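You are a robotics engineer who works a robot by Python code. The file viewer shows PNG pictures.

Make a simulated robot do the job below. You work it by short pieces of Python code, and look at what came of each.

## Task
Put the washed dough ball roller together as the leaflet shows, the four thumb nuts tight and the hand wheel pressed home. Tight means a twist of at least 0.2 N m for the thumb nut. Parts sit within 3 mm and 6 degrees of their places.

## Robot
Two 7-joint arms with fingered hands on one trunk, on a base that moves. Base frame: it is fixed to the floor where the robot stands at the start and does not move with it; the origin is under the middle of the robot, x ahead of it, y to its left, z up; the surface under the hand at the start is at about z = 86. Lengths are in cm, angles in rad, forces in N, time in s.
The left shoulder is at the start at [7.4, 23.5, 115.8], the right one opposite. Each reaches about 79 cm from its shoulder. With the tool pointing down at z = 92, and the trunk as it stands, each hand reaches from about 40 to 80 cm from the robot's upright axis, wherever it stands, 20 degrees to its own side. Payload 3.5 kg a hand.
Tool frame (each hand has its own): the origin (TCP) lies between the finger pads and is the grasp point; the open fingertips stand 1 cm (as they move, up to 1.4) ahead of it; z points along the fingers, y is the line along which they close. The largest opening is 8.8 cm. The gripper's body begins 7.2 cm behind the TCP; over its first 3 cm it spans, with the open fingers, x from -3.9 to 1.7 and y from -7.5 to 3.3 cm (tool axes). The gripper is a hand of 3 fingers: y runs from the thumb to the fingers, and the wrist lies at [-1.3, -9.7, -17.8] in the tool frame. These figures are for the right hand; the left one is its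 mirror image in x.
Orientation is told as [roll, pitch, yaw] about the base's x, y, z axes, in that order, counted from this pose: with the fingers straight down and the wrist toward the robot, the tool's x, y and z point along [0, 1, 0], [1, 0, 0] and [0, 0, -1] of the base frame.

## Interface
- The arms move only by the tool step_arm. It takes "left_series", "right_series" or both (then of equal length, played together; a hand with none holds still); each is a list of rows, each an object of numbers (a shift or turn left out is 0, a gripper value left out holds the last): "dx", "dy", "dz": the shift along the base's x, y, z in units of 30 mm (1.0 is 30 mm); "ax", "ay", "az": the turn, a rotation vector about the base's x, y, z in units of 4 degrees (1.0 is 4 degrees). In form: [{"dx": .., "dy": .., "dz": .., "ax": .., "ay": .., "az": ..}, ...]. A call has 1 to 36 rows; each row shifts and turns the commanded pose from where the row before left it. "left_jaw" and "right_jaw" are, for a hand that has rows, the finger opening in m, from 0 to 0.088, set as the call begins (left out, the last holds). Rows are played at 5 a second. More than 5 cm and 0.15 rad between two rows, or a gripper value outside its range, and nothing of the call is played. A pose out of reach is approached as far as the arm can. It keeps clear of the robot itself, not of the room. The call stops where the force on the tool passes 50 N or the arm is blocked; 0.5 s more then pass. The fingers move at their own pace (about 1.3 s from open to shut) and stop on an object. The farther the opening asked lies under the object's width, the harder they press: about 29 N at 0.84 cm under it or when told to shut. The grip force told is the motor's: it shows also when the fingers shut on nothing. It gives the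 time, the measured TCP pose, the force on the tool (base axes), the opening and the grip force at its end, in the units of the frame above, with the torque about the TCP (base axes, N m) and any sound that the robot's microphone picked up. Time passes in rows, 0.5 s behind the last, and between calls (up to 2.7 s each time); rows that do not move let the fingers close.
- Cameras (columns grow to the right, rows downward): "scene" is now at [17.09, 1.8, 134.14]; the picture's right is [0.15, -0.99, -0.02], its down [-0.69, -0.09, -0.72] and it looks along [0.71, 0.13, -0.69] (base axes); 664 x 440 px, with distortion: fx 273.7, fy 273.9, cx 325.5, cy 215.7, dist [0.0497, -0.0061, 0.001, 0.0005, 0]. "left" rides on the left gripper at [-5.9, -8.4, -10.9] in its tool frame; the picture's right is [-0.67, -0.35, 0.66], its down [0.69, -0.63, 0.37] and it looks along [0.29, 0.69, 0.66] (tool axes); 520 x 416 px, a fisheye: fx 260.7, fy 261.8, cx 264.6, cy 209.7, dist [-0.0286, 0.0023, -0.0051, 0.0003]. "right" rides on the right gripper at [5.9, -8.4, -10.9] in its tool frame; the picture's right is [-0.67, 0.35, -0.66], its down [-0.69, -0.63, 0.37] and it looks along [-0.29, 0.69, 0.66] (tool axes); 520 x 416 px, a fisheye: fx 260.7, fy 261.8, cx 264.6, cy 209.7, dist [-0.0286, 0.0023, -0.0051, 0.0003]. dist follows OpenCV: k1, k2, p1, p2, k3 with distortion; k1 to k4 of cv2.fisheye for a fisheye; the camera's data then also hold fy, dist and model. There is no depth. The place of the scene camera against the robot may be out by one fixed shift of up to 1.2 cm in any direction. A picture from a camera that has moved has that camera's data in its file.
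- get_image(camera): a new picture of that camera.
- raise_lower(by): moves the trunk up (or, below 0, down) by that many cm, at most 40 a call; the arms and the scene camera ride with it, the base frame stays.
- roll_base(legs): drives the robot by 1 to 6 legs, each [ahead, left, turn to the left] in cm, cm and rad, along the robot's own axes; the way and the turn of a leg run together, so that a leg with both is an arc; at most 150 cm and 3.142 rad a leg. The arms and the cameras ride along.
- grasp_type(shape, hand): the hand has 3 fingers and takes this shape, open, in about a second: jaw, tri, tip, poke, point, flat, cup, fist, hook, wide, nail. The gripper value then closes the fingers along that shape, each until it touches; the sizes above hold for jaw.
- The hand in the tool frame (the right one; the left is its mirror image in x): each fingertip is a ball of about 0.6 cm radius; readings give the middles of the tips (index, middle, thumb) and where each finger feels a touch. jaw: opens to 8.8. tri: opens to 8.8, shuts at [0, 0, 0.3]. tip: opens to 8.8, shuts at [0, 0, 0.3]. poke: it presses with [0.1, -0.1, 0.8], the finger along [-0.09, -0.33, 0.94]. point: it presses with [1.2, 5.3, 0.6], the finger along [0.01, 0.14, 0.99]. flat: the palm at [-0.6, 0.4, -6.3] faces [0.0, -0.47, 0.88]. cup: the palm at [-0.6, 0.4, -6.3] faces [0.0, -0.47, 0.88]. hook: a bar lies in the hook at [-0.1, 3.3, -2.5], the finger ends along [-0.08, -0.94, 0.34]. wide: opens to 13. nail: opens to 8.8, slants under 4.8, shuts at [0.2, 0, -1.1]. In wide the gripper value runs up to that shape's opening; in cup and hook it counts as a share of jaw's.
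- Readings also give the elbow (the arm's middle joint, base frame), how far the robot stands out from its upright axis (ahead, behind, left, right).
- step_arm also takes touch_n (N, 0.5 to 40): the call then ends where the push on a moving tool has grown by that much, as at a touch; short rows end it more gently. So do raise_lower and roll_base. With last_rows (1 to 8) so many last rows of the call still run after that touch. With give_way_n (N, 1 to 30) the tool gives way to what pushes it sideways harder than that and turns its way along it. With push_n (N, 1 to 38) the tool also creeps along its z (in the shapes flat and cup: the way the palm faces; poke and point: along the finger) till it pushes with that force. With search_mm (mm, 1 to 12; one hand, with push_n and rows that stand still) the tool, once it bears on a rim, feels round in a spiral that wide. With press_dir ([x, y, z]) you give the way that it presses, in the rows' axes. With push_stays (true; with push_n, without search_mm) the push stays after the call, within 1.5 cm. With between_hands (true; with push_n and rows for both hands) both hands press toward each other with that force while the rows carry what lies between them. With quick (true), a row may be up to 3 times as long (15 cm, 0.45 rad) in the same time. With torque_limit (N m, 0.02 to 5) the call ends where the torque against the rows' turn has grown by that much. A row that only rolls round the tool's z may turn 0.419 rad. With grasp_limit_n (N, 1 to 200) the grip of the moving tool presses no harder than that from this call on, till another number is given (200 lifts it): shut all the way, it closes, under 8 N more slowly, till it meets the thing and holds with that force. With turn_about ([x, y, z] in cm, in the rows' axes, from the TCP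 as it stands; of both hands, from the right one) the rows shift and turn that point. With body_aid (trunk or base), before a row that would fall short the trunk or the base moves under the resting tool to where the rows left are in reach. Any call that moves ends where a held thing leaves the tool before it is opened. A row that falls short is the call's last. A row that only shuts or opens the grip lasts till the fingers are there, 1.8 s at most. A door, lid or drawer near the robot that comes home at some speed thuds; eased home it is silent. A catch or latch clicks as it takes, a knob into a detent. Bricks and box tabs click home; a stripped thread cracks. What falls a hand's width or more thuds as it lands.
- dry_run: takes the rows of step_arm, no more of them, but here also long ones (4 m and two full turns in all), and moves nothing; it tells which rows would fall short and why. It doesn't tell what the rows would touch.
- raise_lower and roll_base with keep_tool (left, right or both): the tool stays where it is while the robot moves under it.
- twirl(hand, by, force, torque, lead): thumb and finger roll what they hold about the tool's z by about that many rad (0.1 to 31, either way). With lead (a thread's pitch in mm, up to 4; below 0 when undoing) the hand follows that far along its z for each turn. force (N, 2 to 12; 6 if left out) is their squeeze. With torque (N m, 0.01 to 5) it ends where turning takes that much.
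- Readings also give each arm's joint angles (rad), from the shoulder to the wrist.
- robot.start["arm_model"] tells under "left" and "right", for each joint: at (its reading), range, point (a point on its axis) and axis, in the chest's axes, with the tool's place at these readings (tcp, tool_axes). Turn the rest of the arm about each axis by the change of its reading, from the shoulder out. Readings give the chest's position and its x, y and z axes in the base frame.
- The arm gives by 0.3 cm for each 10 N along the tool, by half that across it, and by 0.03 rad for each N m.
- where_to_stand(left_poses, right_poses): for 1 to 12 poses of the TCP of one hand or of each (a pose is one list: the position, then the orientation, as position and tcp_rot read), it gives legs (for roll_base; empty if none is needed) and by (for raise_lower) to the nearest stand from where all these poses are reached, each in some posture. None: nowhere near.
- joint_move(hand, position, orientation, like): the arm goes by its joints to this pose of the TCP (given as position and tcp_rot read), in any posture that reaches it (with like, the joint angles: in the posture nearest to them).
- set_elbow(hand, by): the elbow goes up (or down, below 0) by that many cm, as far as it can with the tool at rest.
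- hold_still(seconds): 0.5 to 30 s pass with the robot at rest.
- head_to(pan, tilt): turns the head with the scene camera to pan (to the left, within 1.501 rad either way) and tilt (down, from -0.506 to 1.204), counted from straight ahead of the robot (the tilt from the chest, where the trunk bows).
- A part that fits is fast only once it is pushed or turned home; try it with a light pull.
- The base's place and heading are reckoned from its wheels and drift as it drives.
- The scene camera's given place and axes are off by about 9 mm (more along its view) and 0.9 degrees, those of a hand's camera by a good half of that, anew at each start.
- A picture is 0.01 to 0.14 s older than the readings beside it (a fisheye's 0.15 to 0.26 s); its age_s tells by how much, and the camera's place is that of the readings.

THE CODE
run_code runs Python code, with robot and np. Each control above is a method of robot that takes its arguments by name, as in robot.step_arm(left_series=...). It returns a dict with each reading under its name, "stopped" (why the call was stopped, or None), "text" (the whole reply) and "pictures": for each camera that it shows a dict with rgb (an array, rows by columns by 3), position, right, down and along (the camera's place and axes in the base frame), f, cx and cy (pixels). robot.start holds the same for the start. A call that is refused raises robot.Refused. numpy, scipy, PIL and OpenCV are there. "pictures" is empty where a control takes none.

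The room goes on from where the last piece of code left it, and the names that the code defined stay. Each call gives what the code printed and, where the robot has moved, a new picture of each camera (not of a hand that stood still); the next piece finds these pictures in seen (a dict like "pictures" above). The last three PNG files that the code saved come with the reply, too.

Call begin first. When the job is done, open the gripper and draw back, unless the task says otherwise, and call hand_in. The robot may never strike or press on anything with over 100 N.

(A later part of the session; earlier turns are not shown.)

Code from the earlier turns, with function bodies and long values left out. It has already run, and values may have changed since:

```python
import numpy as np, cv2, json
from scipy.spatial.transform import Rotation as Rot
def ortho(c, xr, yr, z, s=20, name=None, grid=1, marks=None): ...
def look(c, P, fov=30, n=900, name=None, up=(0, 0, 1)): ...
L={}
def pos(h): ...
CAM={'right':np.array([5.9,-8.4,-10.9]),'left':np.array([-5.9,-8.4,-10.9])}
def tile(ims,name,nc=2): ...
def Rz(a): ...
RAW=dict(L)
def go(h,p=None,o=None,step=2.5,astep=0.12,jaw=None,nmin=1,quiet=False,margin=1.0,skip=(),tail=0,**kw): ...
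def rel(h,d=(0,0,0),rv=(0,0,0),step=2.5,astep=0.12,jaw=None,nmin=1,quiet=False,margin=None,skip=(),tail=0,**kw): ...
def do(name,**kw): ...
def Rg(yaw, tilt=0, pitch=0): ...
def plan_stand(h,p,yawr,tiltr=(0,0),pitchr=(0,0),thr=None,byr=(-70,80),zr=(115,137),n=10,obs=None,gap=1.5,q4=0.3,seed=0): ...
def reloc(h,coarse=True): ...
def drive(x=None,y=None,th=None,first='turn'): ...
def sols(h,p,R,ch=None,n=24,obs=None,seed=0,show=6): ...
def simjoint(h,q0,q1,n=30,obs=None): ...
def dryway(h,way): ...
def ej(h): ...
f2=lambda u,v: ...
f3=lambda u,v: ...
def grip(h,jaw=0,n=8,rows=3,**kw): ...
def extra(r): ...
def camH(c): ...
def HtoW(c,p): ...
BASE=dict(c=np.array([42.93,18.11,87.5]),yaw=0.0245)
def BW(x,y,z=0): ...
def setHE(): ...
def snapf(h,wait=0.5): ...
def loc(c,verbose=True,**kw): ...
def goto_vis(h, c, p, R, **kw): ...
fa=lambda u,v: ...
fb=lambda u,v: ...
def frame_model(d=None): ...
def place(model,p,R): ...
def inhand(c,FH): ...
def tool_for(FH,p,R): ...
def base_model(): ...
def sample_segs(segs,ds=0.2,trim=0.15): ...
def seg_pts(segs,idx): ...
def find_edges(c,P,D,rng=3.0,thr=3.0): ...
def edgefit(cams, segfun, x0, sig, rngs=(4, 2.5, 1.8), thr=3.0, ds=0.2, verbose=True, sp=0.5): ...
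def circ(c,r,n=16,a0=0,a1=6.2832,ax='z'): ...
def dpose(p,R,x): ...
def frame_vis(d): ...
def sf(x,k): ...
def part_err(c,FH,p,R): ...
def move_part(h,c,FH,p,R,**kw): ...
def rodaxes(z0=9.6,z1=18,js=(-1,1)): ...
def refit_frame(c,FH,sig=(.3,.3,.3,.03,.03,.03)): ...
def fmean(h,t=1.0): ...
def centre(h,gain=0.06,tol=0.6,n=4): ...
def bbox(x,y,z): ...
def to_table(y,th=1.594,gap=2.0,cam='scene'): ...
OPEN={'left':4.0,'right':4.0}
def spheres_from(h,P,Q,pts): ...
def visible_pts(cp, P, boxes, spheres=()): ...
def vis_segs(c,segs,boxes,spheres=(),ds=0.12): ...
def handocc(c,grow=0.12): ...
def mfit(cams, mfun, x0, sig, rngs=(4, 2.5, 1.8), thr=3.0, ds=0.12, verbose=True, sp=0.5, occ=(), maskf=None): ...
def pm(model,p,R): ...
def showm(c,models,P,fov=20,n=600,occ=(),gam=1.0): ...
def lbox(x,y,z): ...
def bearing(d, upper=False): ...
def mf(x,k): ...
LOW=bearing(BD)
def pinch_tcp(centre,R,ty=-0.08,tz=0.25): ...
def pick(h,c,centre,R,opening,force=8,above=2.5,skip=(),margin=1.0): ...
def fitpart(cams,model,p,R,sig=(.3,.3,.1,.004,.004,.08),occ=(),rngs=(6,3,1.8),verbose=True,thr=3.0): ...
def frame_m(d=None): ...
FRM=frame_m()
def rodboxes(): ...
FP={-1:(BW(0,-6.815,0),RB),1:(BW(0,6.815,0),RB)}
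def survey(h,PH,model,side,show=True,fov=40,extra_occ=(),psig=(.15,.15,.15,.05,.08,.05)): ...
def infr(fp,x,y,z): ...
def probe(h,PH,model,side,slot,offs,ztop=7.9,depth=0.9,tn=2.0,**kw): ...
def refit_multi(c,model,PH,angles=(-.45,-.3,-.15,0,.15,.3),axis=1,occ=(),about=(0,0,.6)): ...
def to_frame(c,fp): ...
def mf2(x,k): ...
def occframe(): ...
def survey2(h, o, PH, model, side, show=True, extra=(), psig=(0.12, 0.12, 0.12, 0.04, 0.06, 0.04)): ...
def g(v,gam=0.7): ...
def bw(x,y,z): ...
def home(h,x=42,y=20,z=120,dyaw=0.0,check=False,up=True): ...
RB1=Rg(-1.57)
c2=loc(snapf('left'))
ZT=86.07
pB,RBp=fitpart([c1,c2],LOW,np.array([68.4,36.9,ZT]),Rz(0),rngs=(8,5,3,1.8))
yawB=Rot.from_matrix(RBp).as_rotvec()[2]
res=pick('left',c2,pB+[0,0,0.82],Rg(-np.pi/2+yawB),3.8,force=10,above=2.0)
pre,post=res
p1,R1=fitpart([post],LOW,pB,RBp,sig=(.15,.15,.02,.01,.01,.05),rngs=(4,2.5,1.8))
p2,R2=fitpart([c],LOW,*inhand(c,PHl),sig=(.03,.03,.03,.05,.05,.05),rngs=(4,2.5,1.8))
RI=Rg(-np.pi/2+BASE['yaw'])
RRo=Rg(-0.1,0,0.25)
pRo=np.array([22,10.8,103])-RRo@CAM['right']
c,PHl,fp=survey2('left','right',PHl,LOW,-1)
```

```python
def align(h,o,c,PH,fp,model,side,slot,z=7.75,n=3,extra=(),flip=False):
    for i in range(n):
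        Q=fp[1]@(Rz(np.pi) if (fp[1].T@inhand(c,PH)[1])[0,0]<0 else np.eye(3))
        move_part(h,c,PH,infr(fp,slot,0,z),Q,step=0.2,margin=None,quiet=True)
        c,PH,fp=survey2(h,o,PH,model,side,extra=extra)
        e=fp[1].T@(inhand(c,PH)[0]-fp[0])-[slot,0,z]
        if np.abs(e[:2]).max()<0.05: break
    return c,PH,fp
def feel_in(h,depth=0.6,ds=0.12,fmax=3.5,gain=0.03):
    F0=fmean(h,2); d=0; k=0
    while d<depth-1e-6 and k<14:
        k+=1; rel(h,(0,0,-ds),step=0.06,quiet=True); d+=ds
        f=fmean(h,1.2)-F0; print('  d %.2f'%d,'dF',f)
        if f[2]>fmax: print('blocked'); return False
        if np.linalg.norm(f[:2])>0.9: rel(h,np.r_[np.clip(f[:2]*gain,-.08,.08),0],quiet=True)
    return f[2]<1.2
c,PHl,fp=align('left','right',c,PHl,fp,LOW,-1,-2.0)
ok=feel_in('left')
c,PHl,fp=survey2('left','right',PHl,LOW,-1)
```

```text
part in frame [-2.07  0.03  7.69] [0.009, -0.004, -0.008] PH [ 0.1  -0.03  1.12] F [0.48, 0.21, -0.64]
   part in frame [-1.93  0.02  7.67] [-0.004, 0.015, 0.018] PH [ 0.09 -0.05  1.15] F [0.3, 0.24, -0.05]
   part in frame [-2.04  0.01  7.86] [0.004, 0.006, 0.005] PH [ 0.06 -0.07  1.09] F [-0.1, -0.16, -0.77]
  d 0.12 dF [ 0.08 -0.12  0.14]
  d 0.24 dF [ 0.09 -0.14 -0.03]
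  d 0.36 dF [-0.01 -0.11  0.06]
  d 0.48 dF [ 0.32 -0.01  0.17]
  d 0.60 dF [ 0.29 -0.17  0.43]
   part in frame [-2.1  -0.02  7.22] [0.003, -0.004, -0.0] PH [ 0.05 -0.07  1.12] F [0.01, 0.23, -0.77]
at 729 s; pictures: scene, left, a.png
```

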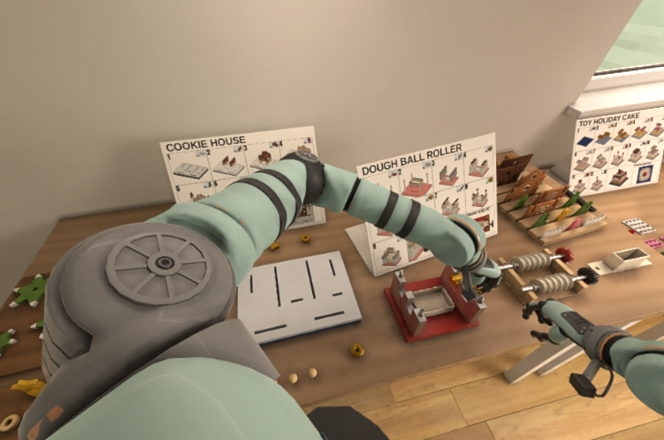

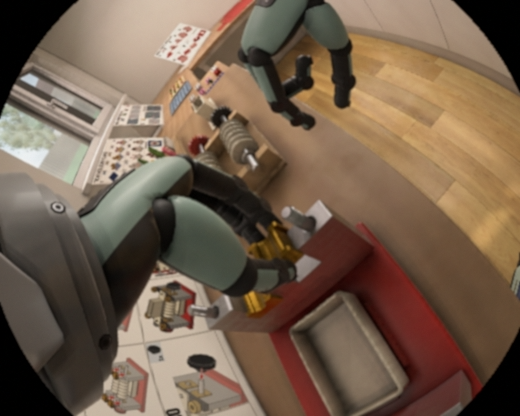

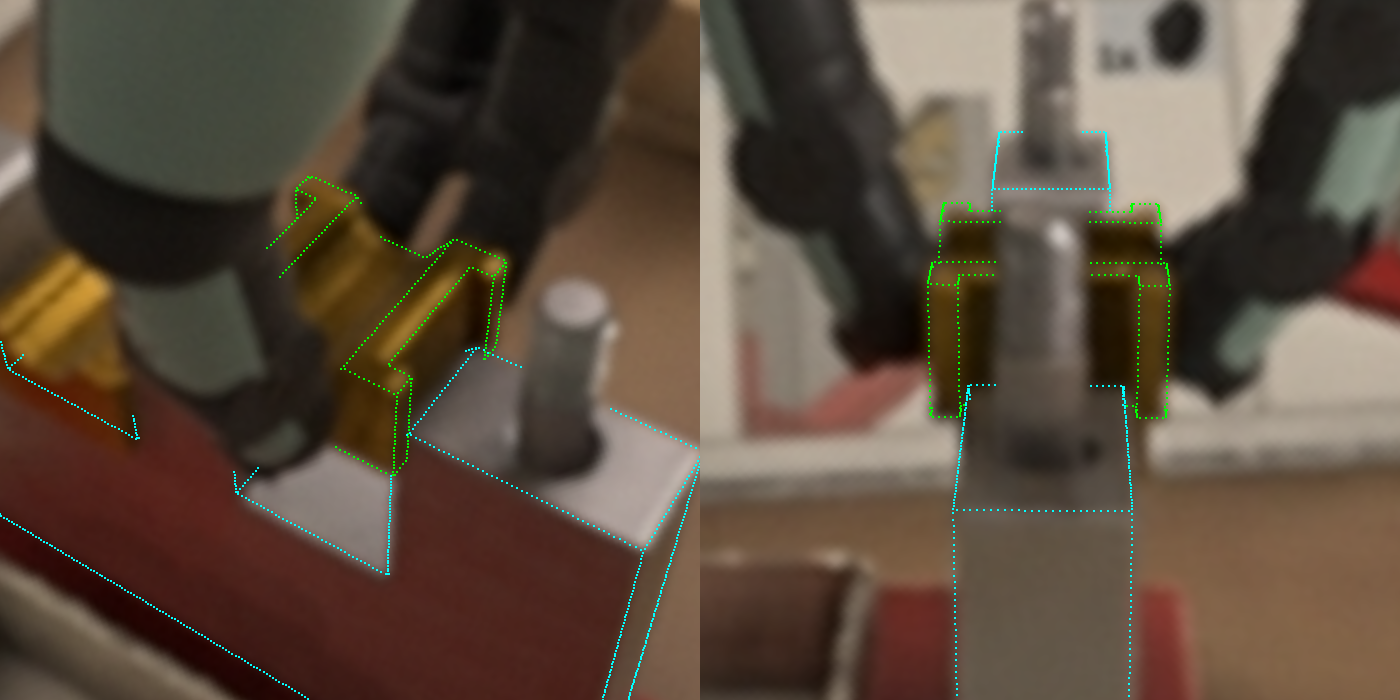

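```python
r=rel('left',(0.05,0,-3.0),step=0.1,touch_n=3)
c,PHl,fp=survey2('left','right',PHl,LOW,-1)
```

```text
>> stopped in row 30 (left hand): the force on the tool changed by as much as was asked; the commanded pose now lies on the row's line, as far along as the tool got
left p [40.83 11.21 93.12] rpy [0.013, -0.004, -1.562] F [0.4, -0.3, -0.6] T [-0.02, 0.03, -0.01] w 1.9 gf 10.4 cl (0.7, 'fR', 29)
   part in frame [-2.11 -0.02  4.62] [-0.003, -0.003, 0.003] PH [ 0.05 -0.07  1.09] F [0.17, 0.64, -0.16]
at 736 s; pictures: scene, left, a.png
```

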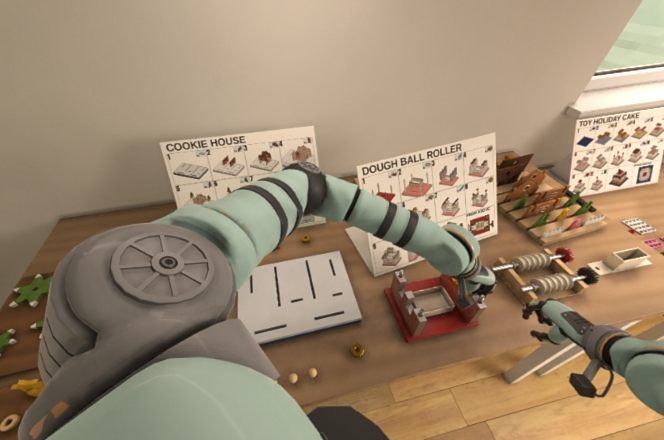

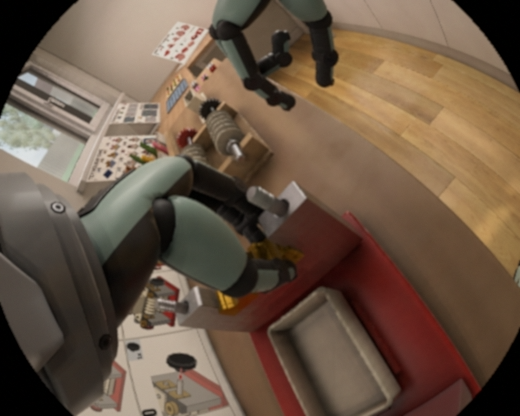

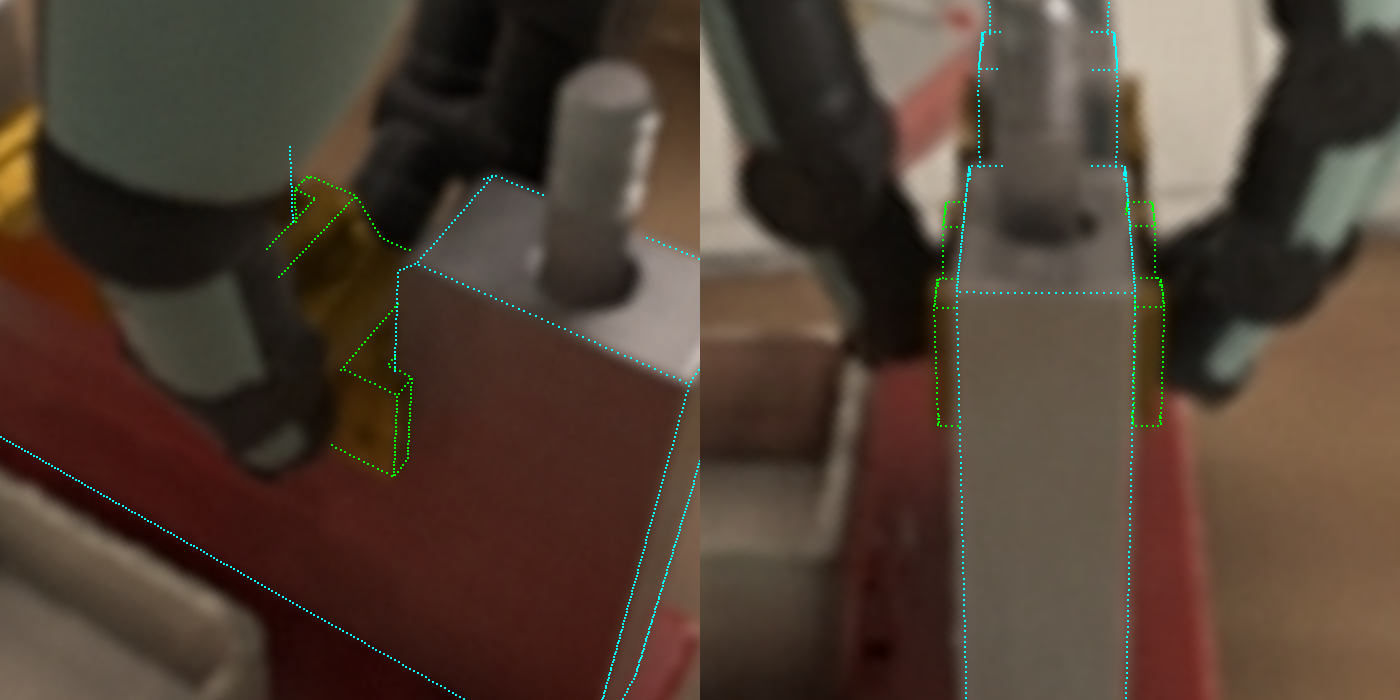

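```python
def release(h,jaw=3.3,up=7):
    rel(h,jaw=jaw,nmin=4,quiet=True); OPEN[h]=jaw
    return rel(h,(0,0,up),step=0.7,touch_n=4)
release('left')
c=loc(snapf('left'),verbose=False)
def placed(lst): return [pm(m,infr(FP[s],x,0,z),FP[s][1]) for m,s,x,z in lst]
showm(c,placed([(LOW,-1,2.04,4.58),(LOW,-1,-2.04,4.58)])+[pm(FRM,*FP[-1])],infr(FP[-1],0,0,6),40,900,occ=rodboxes()).save('a.png')
go('right',pRo+[-6,0,12],RRo,quiet=True); home('right',x=45); home('left',x=45,z=116)
print([ (k,v) for k,v in RAW.items() if 'stands' in k])
```

```text
left p [ 40.89  11.36 100.09] rpy [0.013, -0.004, -1.562] F [-0.5, -0.1, 0.1] T [-0.02, 0.0, 0.01] w 3.05 gf 0.1 cl (3.6, 'NR', 29)
right p [ 13.07   2.17 120.04] rpy [0.003, 0.004, -1.011] F [0.6, -0.9, 0.2] T [-0.02, 0.0, -0.01] w 2.12 gf 0.0 cl (34.2, 'NR', 29)
   q [1.391, 1.306, -1.091, 2.206, 1.67, -1.662, 1.772] elbow [-21.78   6.52 136.58]
left p [ 47.08  23.09 115.82] rpy [-0.005, 0.002, -1.014] F [0.1, -0.7, -0.1] T [0.05, 0.0, -0.01] w 3.05 gf 0.1 cl (14.8, 'gusL', 29)
   q [1.438, 1.3, -1.312, 2.21, 1.487, -1.473, 1.77] elbow [ 57.81  56.78 137.11]
[('stands out', [50.2, 26.2, 53.6, 53.4])]
at 749 s; pictures: scene, right, left, a.png
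```

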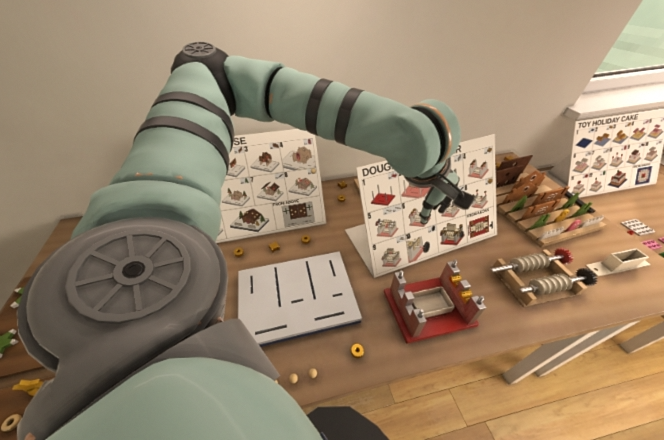

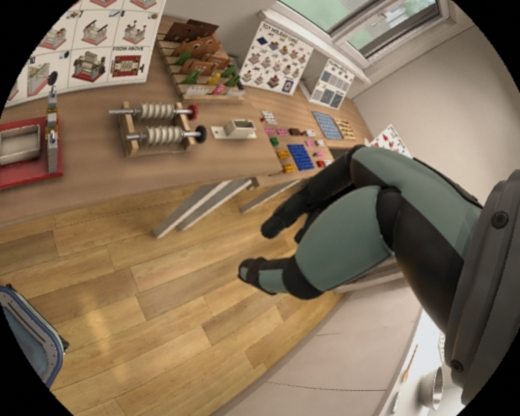

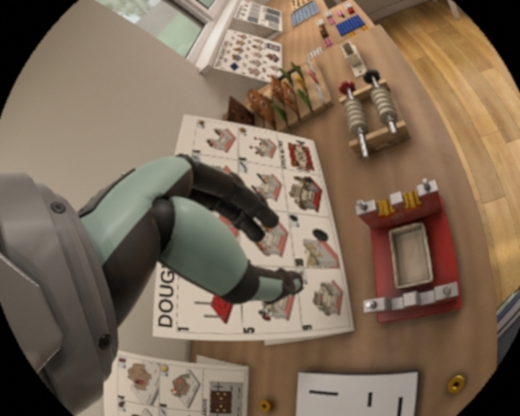

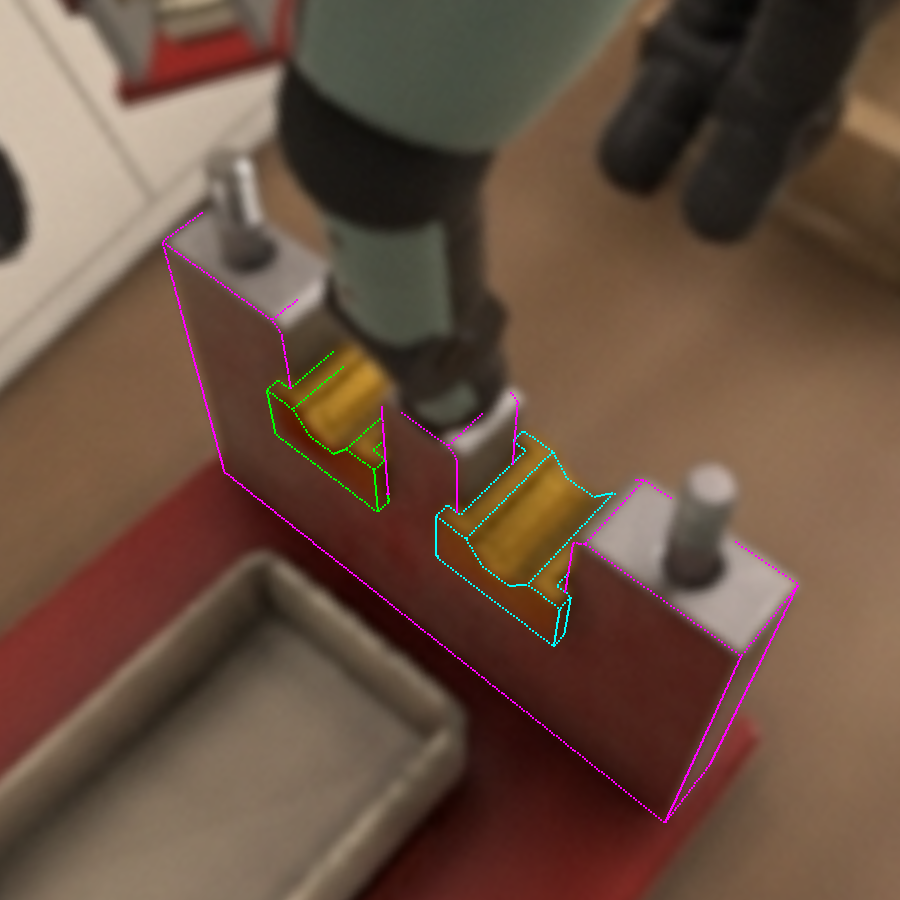

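```python
drive(-12,66,-0.45,first='move')
do('head_to',pan=0.45,tilt=0.8)
reloc('scene')
go('left',(37,69,100),Rg(-0.6)); ej('left')
c1=snapf('left')
ortho(c1,(29,43),(59,75),ZT+1.0,s=55,name='a.png')
```

```text
base [-12.35  65.78  -0.45] gap 22.1 None
reloc scene n 269 rms 0.09 [0.18 0.24 0.13] [-0.23  0.18  0.29]
W [-0.2622, 0.4309, -0.0305] base [-12.17  65.97  -0.44]
left p [36.86 69.05 99.91] rpy [0.001, -0.003, -0.606] F [0.1, -1.3, -0.1] T [0.03, 0.02, 0.01] w 3.05 gf 0.0 cl (11.2, 'star', 21)
   q [0.995, 1.306, -1.382, 2.159, 0.885, -1.08, 1.588] elbow [ 26.77 101.9  129.12]
at 757 s; pictures: scene, right, left, a.png
```

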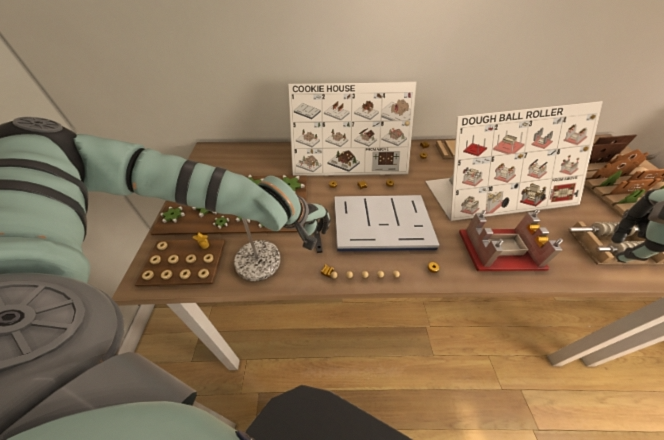

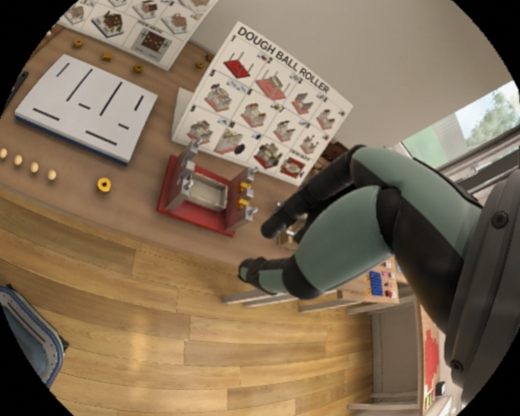

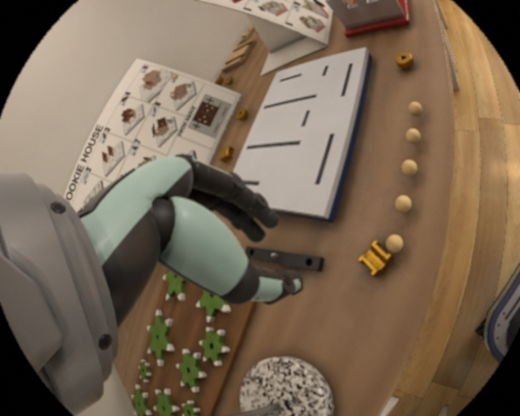

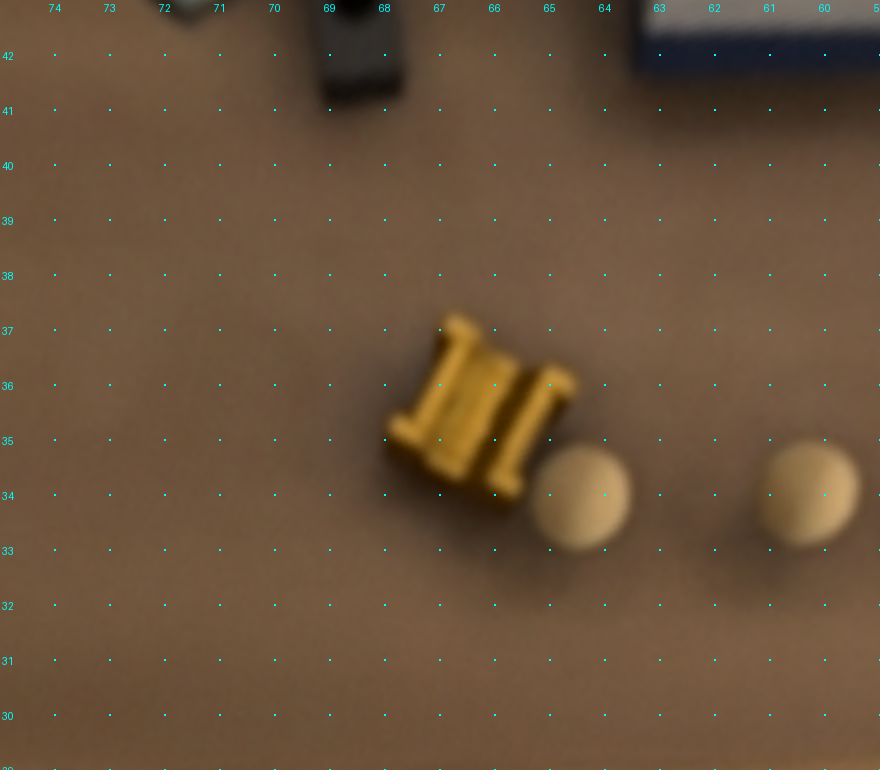

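```python
go('left',(35.5,66.2,90.8),Rg(-0.48),jaw=3.8,step=1.5); OPEN['left']=3.8
c2=snapf('left')
ball=[(np.array([34,64.4,86.97]),np.eye(3),np.array([.8,.8,.85]))]
pB,RBp=fitpart([c1,c2],LOW,np.array([35.5,66.2,ZT]),Rz(-0.48+np.pi/2),rngs=(8,5,3,1.8),occ=ball)
print(pB,Rot.from_matrix(RBp).as_rotvec())
tile([showm(k,[pm(LOW,pB,RBp)],pB,22,700,gam=0.8) for k in(c1,c2)],'a.png')
```

```text
left p [35.55 66.14 90.86] rpy [-0.003, 0.002, -0.487] F [-0.1, -0.1, 0.0] T [-0.01, 0.02, 0.04] w 3.57 gf 0.2 cl (6.2, 'board', 29)
mfit n 395 of 439 med|r| 0.30 x [0.039, 0.075, -0.077, 0.0, -0.0, -0.004]
[35.45 66.27 85.99] [ 0.   -0.    1.09]
at 759 s; pictures: scene, left, a.png
```

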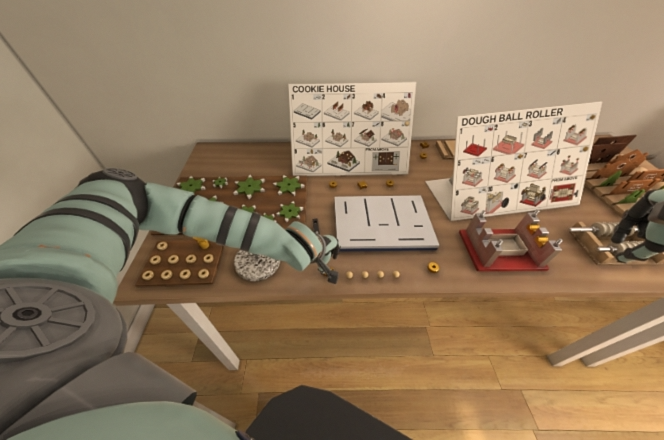

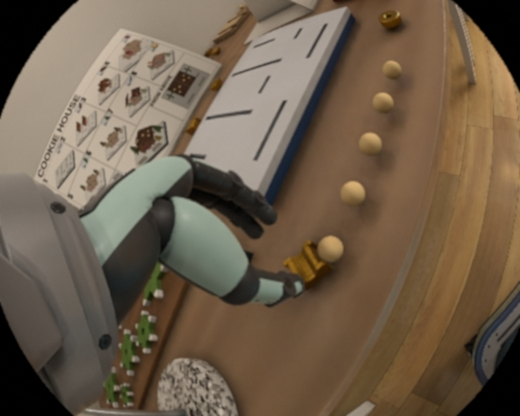

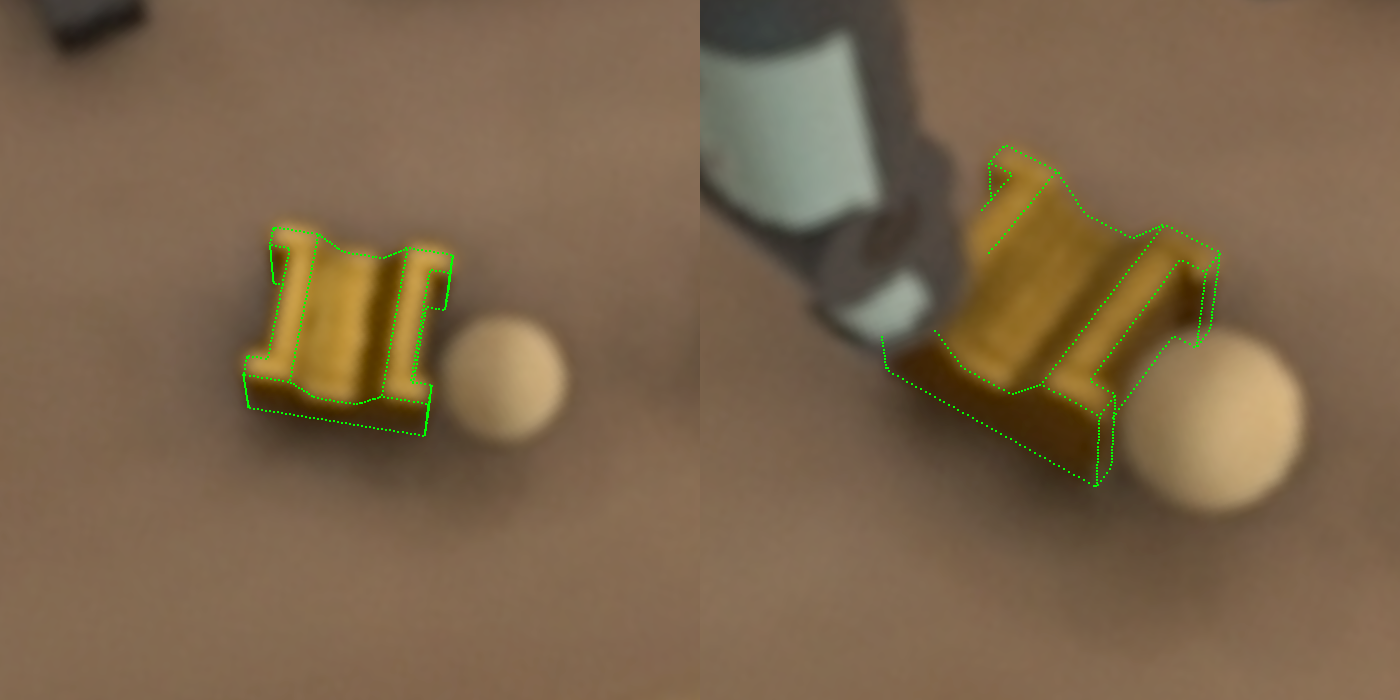

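```python
def grab(h,c,pB,RBp,model,yaw,hz=0.84,opening=3.8,force=10,occ=(),tilt=0,skip=(),margin=1.0,above=2.0):
    res=pick(h,c,pB+[0,0,hz],Rg(yaw,tilt),opening,force=force,above=above,skip=skip,margin=margin)
    if res is None: return None
    pre,post=res
    p0,R0_=fitpart([pre],model,pB,RBp,sig=(.15,.15,.02,.004,.004,.02),rngs=(4,2.5,1.8),occ=occ,verbose=False)
    p1,R1=fitpart([post],model,p0,R0_,sig=(.15,.15,.02,.01,.01,.05),rngs=(4,2.5,1.8),occ=occ)
    P=(post['R'].T@(p1-post['tcp']),post['R'].T@R1); print('PH',P[0])
    tile([showm(pre,[pm(model,p0,R0_)],pB,30,700,gam=.7),showm(post,[pm(model,p1,R1)],pB,30,700,gam=.7)],'a.png')
    return P
yawB=Rot.from_matrix(RBp).as_rotvec()[2]
PHl=grab('left',c2,pB,RBp,LOW,yawB-np.pi/2,occ=ball)
rel('left',(0.1,0.2,2.5),step=0.4)
```

```text
left p [35.54 66.19 87.06] rpy [0.004, 0.006, -0.477] F [0.7, 0.2, 1.2] T [-0.01, 0.03, 0.02] w 3.57 gf 0.0 cl (4.9, 'board', 27)
left p [35.54 66.16 87.02] rpy [0.003, 0.005, -0.475] F [0.32, -0.03, -0.06] T [0.0, 0.02, -0.01] w 1.98 gf 10.1 cl (4.9, 'board', 27)
   tips [[-0.67, 1.56, 0.3], [0.74, 1.62, 0.32], [-0.1, -1.66, 0.26]] ['left_touch: [[-0.73, 1.16, 0.33], [0.69, 1.2, 0.28], [-0.02, -1.22, 0.15]]']
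mfit n 105 of 141 med|r| 0.31 x [-0.003, 0.041, -0.001, -0.0, -0.0, -0.017]
PH [ 0.1  -0.02  1.06]
left p [35.6  66.37 89.6 ] rpy [0.003, 0.005, -0.475] F [-0.1, -0.2, 0.0] T [0.02, 0.0, -0.02] w 1.88 gf 9.6 cl (5.5, 'board', 29)
at 767 s; pictures: scene, left, a.png
```

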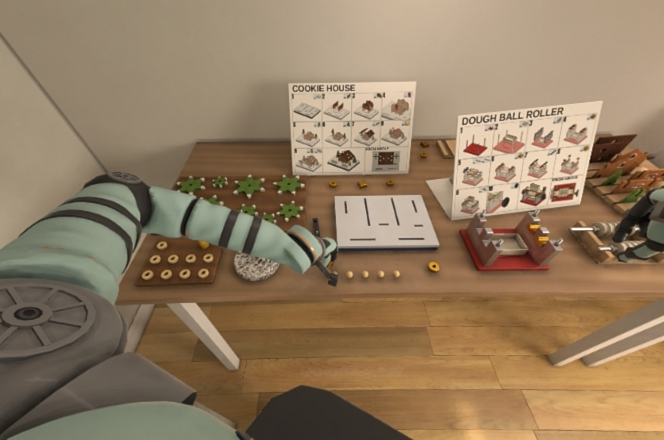

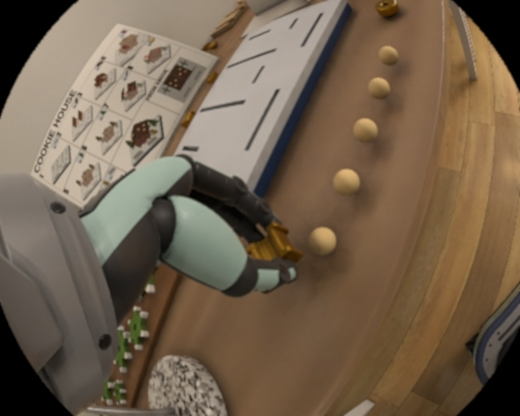

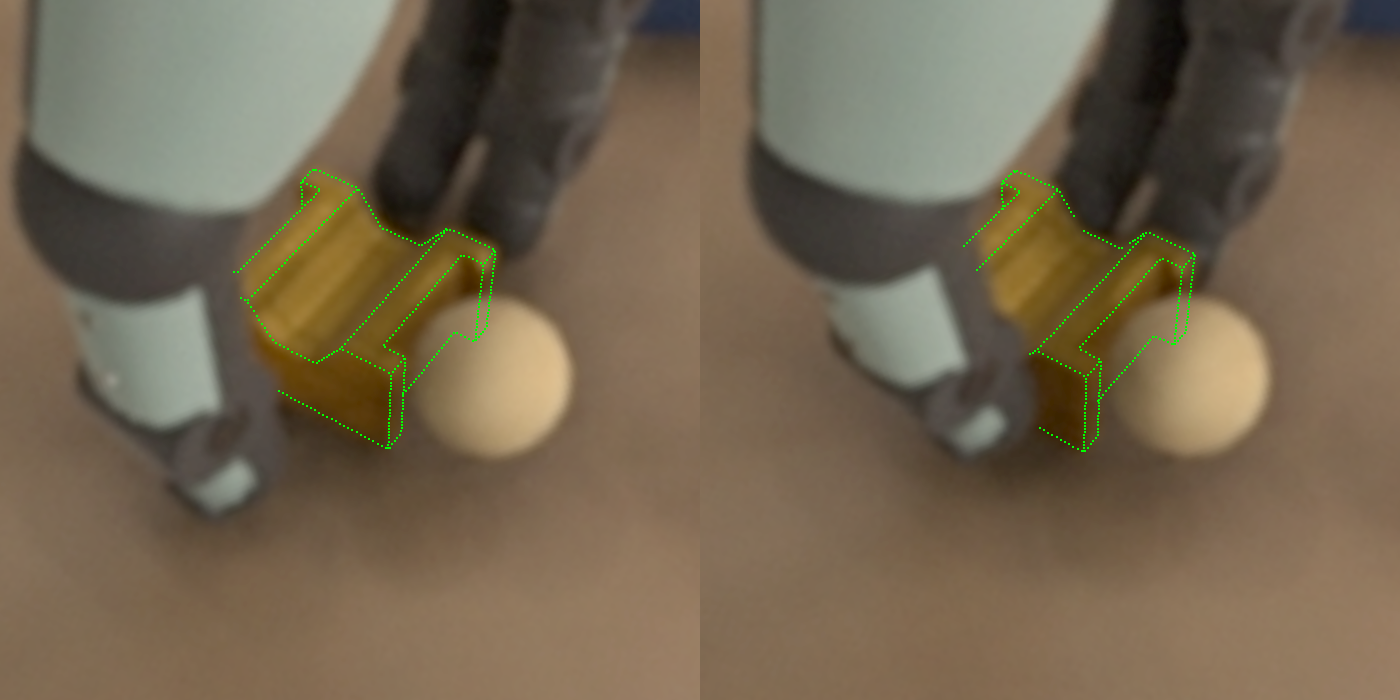

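```python
home('left',x=45,z=116)
drive(4,62,-1.0); do('head_to',pan=0.6,tilt=0.8); reloc('left')
def present(h,o,PH,model,side,slot,camx=None,extra=(),z=8.3,R=None):
    R=(RI if h=='left' else Rg(np.pi/2+BASE['yaw'])) if R is None else R
    p=infr(FP[side],slot,0,13.2); go(h,p+[0,0,5],R,quiet=True); go(h,p,R,quiet=True)
    Ro=Rg(-0.1 if o=='right' else 0.1,0,0.25); cp=infr(FP[side],-20.5 if slot<0 else -19,0,15.6); po=cp-Ro@CAM[o]
    if np.linalg.norm(pos(o)-po)>3: go(o,po+[-3,0,8],Ro,jaw=2,quiet=True); go(o,po,Ro,step=1.5); OPEN[o]=2
    c=loc(snapf(h),verbose=False)
    Q=FP[side][1]@(Rz(np.pi) if (FP[side][1].T@inhand(c,PH)[1])[0,0]<0 else np.eye(3))
    move_part(h,c,PH,infr(FP[side],slot,0,z),Q,step=0.6,margin=0.0)
    return survey2(h,o,PH,model,side,extra=extra)
c,PHl,fp=present('left','right',PHl,LOW,1,2.0)
```

```text
left p [ 37.1   64.64 116.11] rpy [-0.004, 0.0, -0.452] F [0.3, -0.3, 0.0] T [0.0, -0.02, 0.0] w 1.88 gf 10.0 cl (22.6, 'star', 30)
   q [1.414, 1.316, -1.25, 2.222, 1.52, -1.515, 1.766] elbow [ 27.97  99.11 136.27]
base [ 4.79 61.38 -1.  ] gap 4.4 None
reloc left n 119 rms 0.24 [-0.4  -0.67 -0.03] [ 0.16 -0.01 -0.35]
W [-0.8954, -0.0229, -0.0366] base [ 4.5  60.9  -1.01]
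right p [33.79 17.58 94.6 ] rpy [0.002, -0.25, -0.102] F [0.1, 0.7, 0.1] T [0.02, 0.0, -0.02] w 2.12 gf 0.0 cl (4.8, 'fR', 29)
left p [44.78 24.97 96.82] rpy [0.001, -0.001, -1.523] F [0.4, -0.6, -0.9] T [0.0, 0.03, -0.02] w 1.88 gf 9.7 cl (1.9, 'fL', 29)
   part in frame [2.06 0.23 8.44] [0.003, -0.005, 0.016] PH [ 0.1  -0.07  1.  ] F [-0.08, -0.44, -0.62]
at 785 s; pictures: scene, right, left, a.png
```

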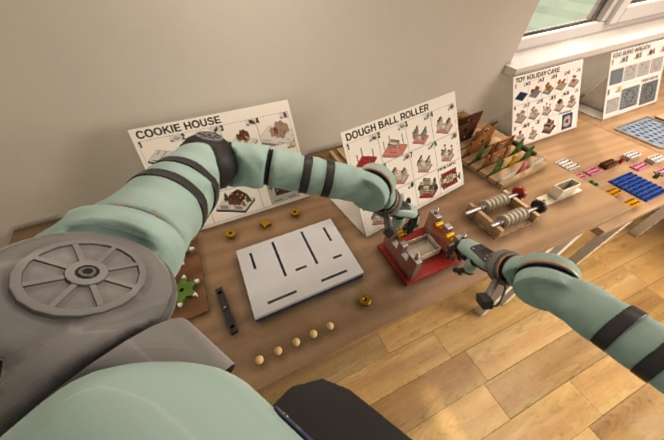

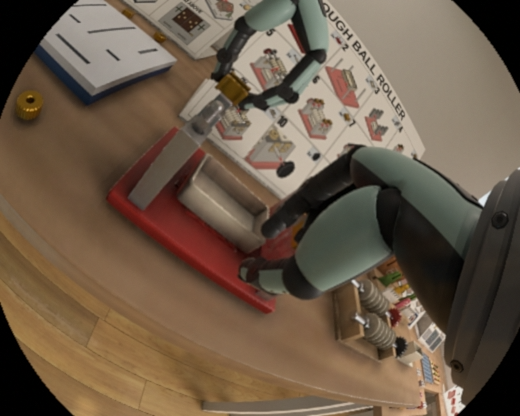

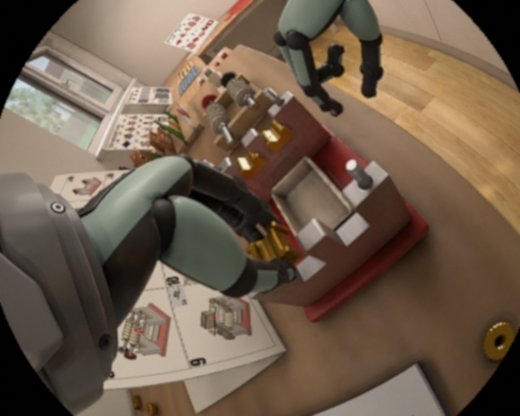

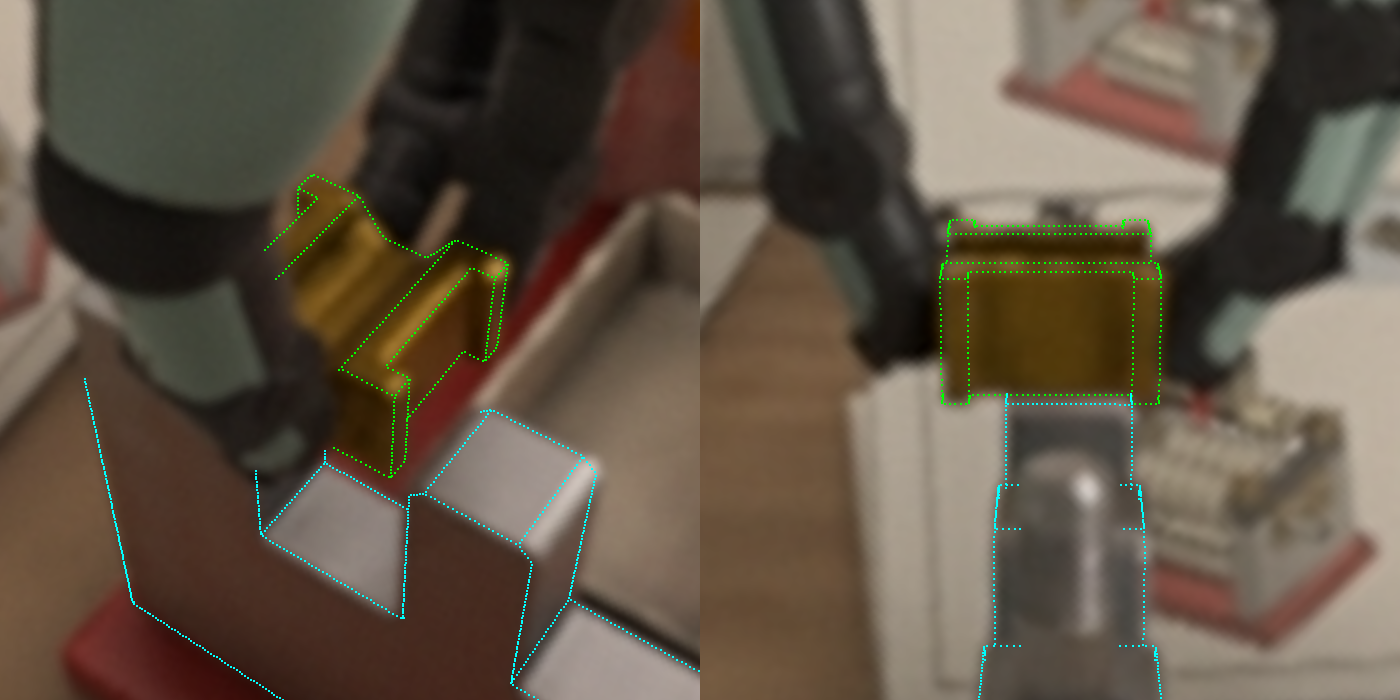

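```python
c,PHl,fp=align('left','right',c,PHl,fp,LOW,1,2.03,n=2)
ok=feel_in('left')
if ok:
    r=rel('left',(0,0,-3.0),step=0.1,touch_n=3)
c,PHl,fp=survey2('left','right',PHl,LOW,1)
```

```text
part in frame [1.97 0.01 7.83] [0.003, -0.003, 0.002] PH [ 0.1  -0.07  1.01] F [-0.03, 0.32, -0.55]
   part in frame [ 1.99 -0.05  7.73] [-0.003, 0.007, 0.0] PH [ 0.09 -0.07  1.  ] F [0.1, 0.08, -0.53]
  d 0.12 dF [-0.09 -0.28 -0.19]
  d 0.24 dF [-0.13  0.32 -0.31]
  d 0.36 dF [-0.05  0.1  -0.1 ]
  d 0.48 dF [-0.26  0.6   0.27]
  d 0.60 dF [-0.21  0.39  0.  ]
  >> stopped in row 28 (left hand): the force on the tool changed by as much as was asked; the commanded pose now lies on the row's line, as far along as the tool got
left p [44.78 24.76 93.  ] rpy [-0.005, -0.005, -1.538] F [0.0, 0.0, -0.4] T [-0.03, 0.01, -0.02] w 1.9 gf 9.6 cl (1.0, 'fL', 29)
   part in frame [2.03 0.   4.63] [0.003, 0.004, -0.02] PH [ 0.09 -0.12  0.99] F [-0.31, -0.1, 0.22]
at 806 s; pictures: scene, left, a.png
```

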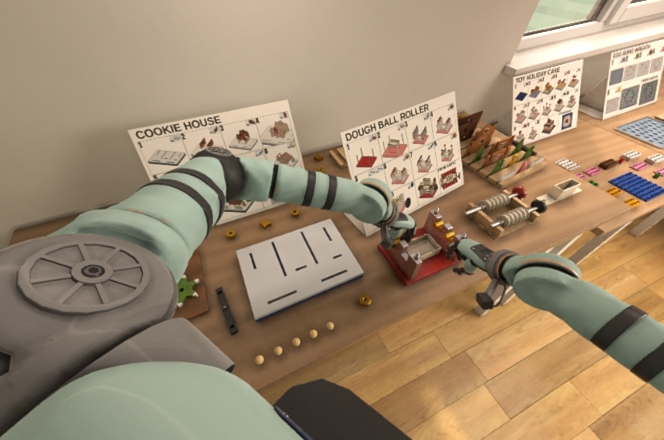

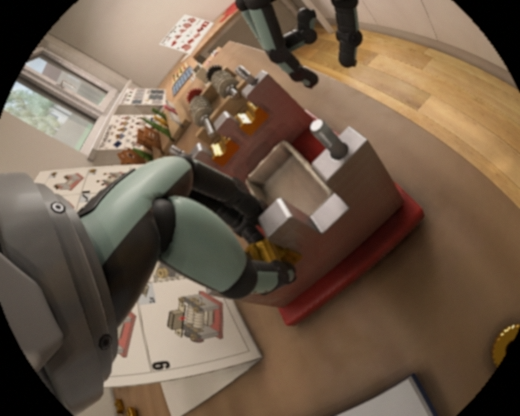

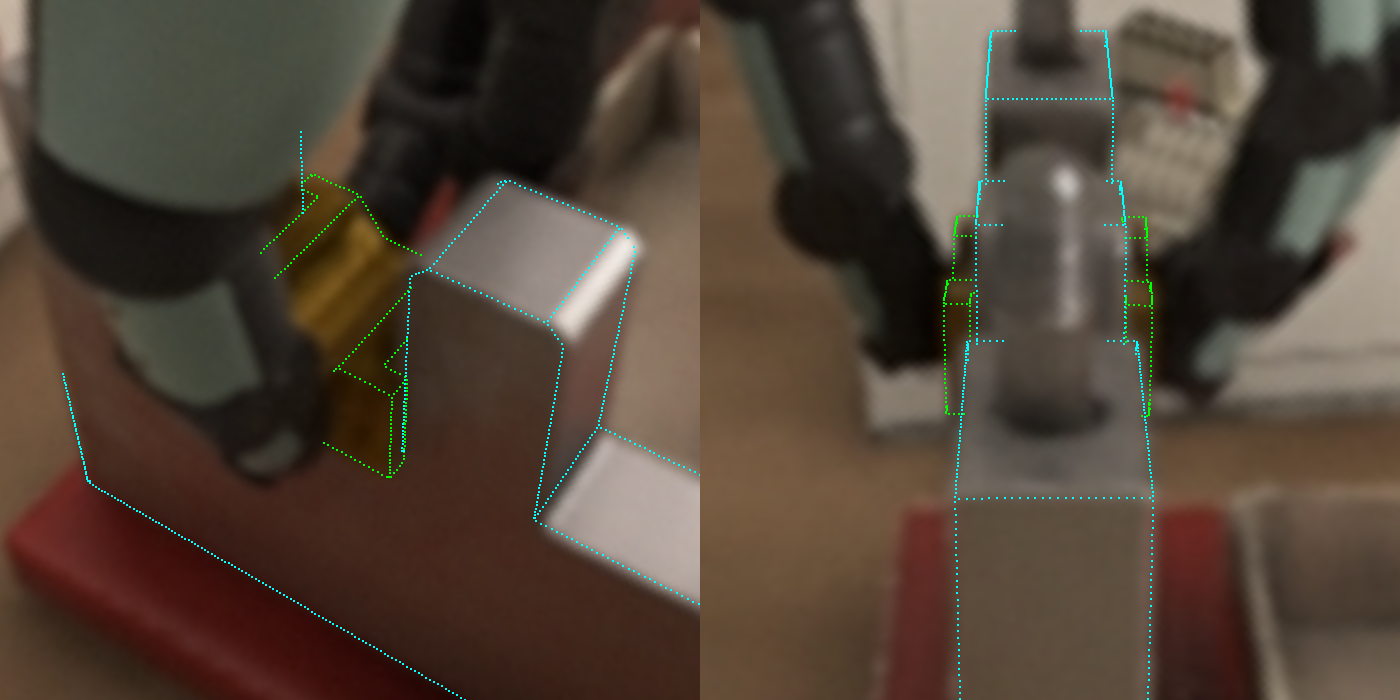

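```python
release('left')
po=pos('right'); go('right',po+[-6,0,12],RRo,quiet=True); home('right',x=45); home('left',x=45,z=116)
import time; t=time.time()
for nm,p,yr in (('B4',(94.6,26.5,87.12),(0.44,0.44)),('N4',(87.1,28.8,87.15),(-0.8,0.8))):
    print(nm); o=plan_stand('left',np.array(p),yr,tiltr=(-.3,.3),byr=(30,70),n=6,gap=2.0)
print(time.time()-t)
```

```text
left p [ 44.86  24.81 100.01] rpy [-0.005, -0.005, -1.538] F [-0.5, -0.5, 0.0] T [0.01, -0.02, 0.01] w 3.11 gf 0.0 cl (3.9, 'FL', 29)
right p [ 11.73  12.22 120.15] rpy [0.001, -0.004, -1.003] F [0.3, -0.1, -0.4] T [0.0, 0.01, 0.01] w 2.12 gf 0.0 cl (33.8, 'NR', 29)
   q [1.463, 1.309, -1.168, 2.182, 1.662, -1.611, 1.749] elbow [-23.43  17.09 137.16]
left p [ 45.41  33.61 115.88] rpy [-0.006, -0.001, -1.009] F [-0.7, -0.1, -0.2] T [-0.01, 0.02, -0.01] w 3.11 gf 0.0 cl (18.3, 'gusL', 29)
   q [1.403, 1.3, -1.248, 2.201, 1.513, -1.51, 1.758] elbow [ 55.93  67.84 135.56]
B4
   (1.2, 'leaf', 12) q [ 0.95  1.01  1.27  0.3  -0.63 -1.23  1.46] by 63.0 th -1.55 z 115.0 yaw 0.44 tilt -0.16 pitch 0.00
   (1.2, 'wall', 23) q [ 0.89  1.04 -0.47  0.47  0.92 -1.24  1.69] by 45.6 th -1.17 z 117.8 yaw 0.44 tilt -0.16 pitch 0.00
   (1.2, 'wall', 27) q [ 1.03  1.45 -1.65  0.77 -1.94  0.97 -1.7 ] by 50.6 th -1.38 z 117.1 yaw 0.44 tilt -0.16 pitch 0.00
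N4
   (3.5, 'gusL', 19) q [ 0.74  1.07 -0.48  0.95  1.   -1.5   1.6 ] by 50.5 th -1.14 z 118.3 yaw 0.06 tilt 0.08 pitch 0.00
   (3.5, 'leaf2', 21) q [ 0.93  1.46 -1.13  1.11 -2.47  1.34 -2.07] by 56.5 th -1.30 z 115.1 yaw 0.06 tilt 0.08 pitch 0.00
   (3.2, 'leaf2', 21) q [ 1.1   1.09 -0.9   0.43  1.24 -1.32  1.47] by 70.0 th -1.41 z 115.0 yaw -0.01 tilt 0.08 pitch 0.00
17.44960045814514
at 818 s; pictures: scene, right, left
```

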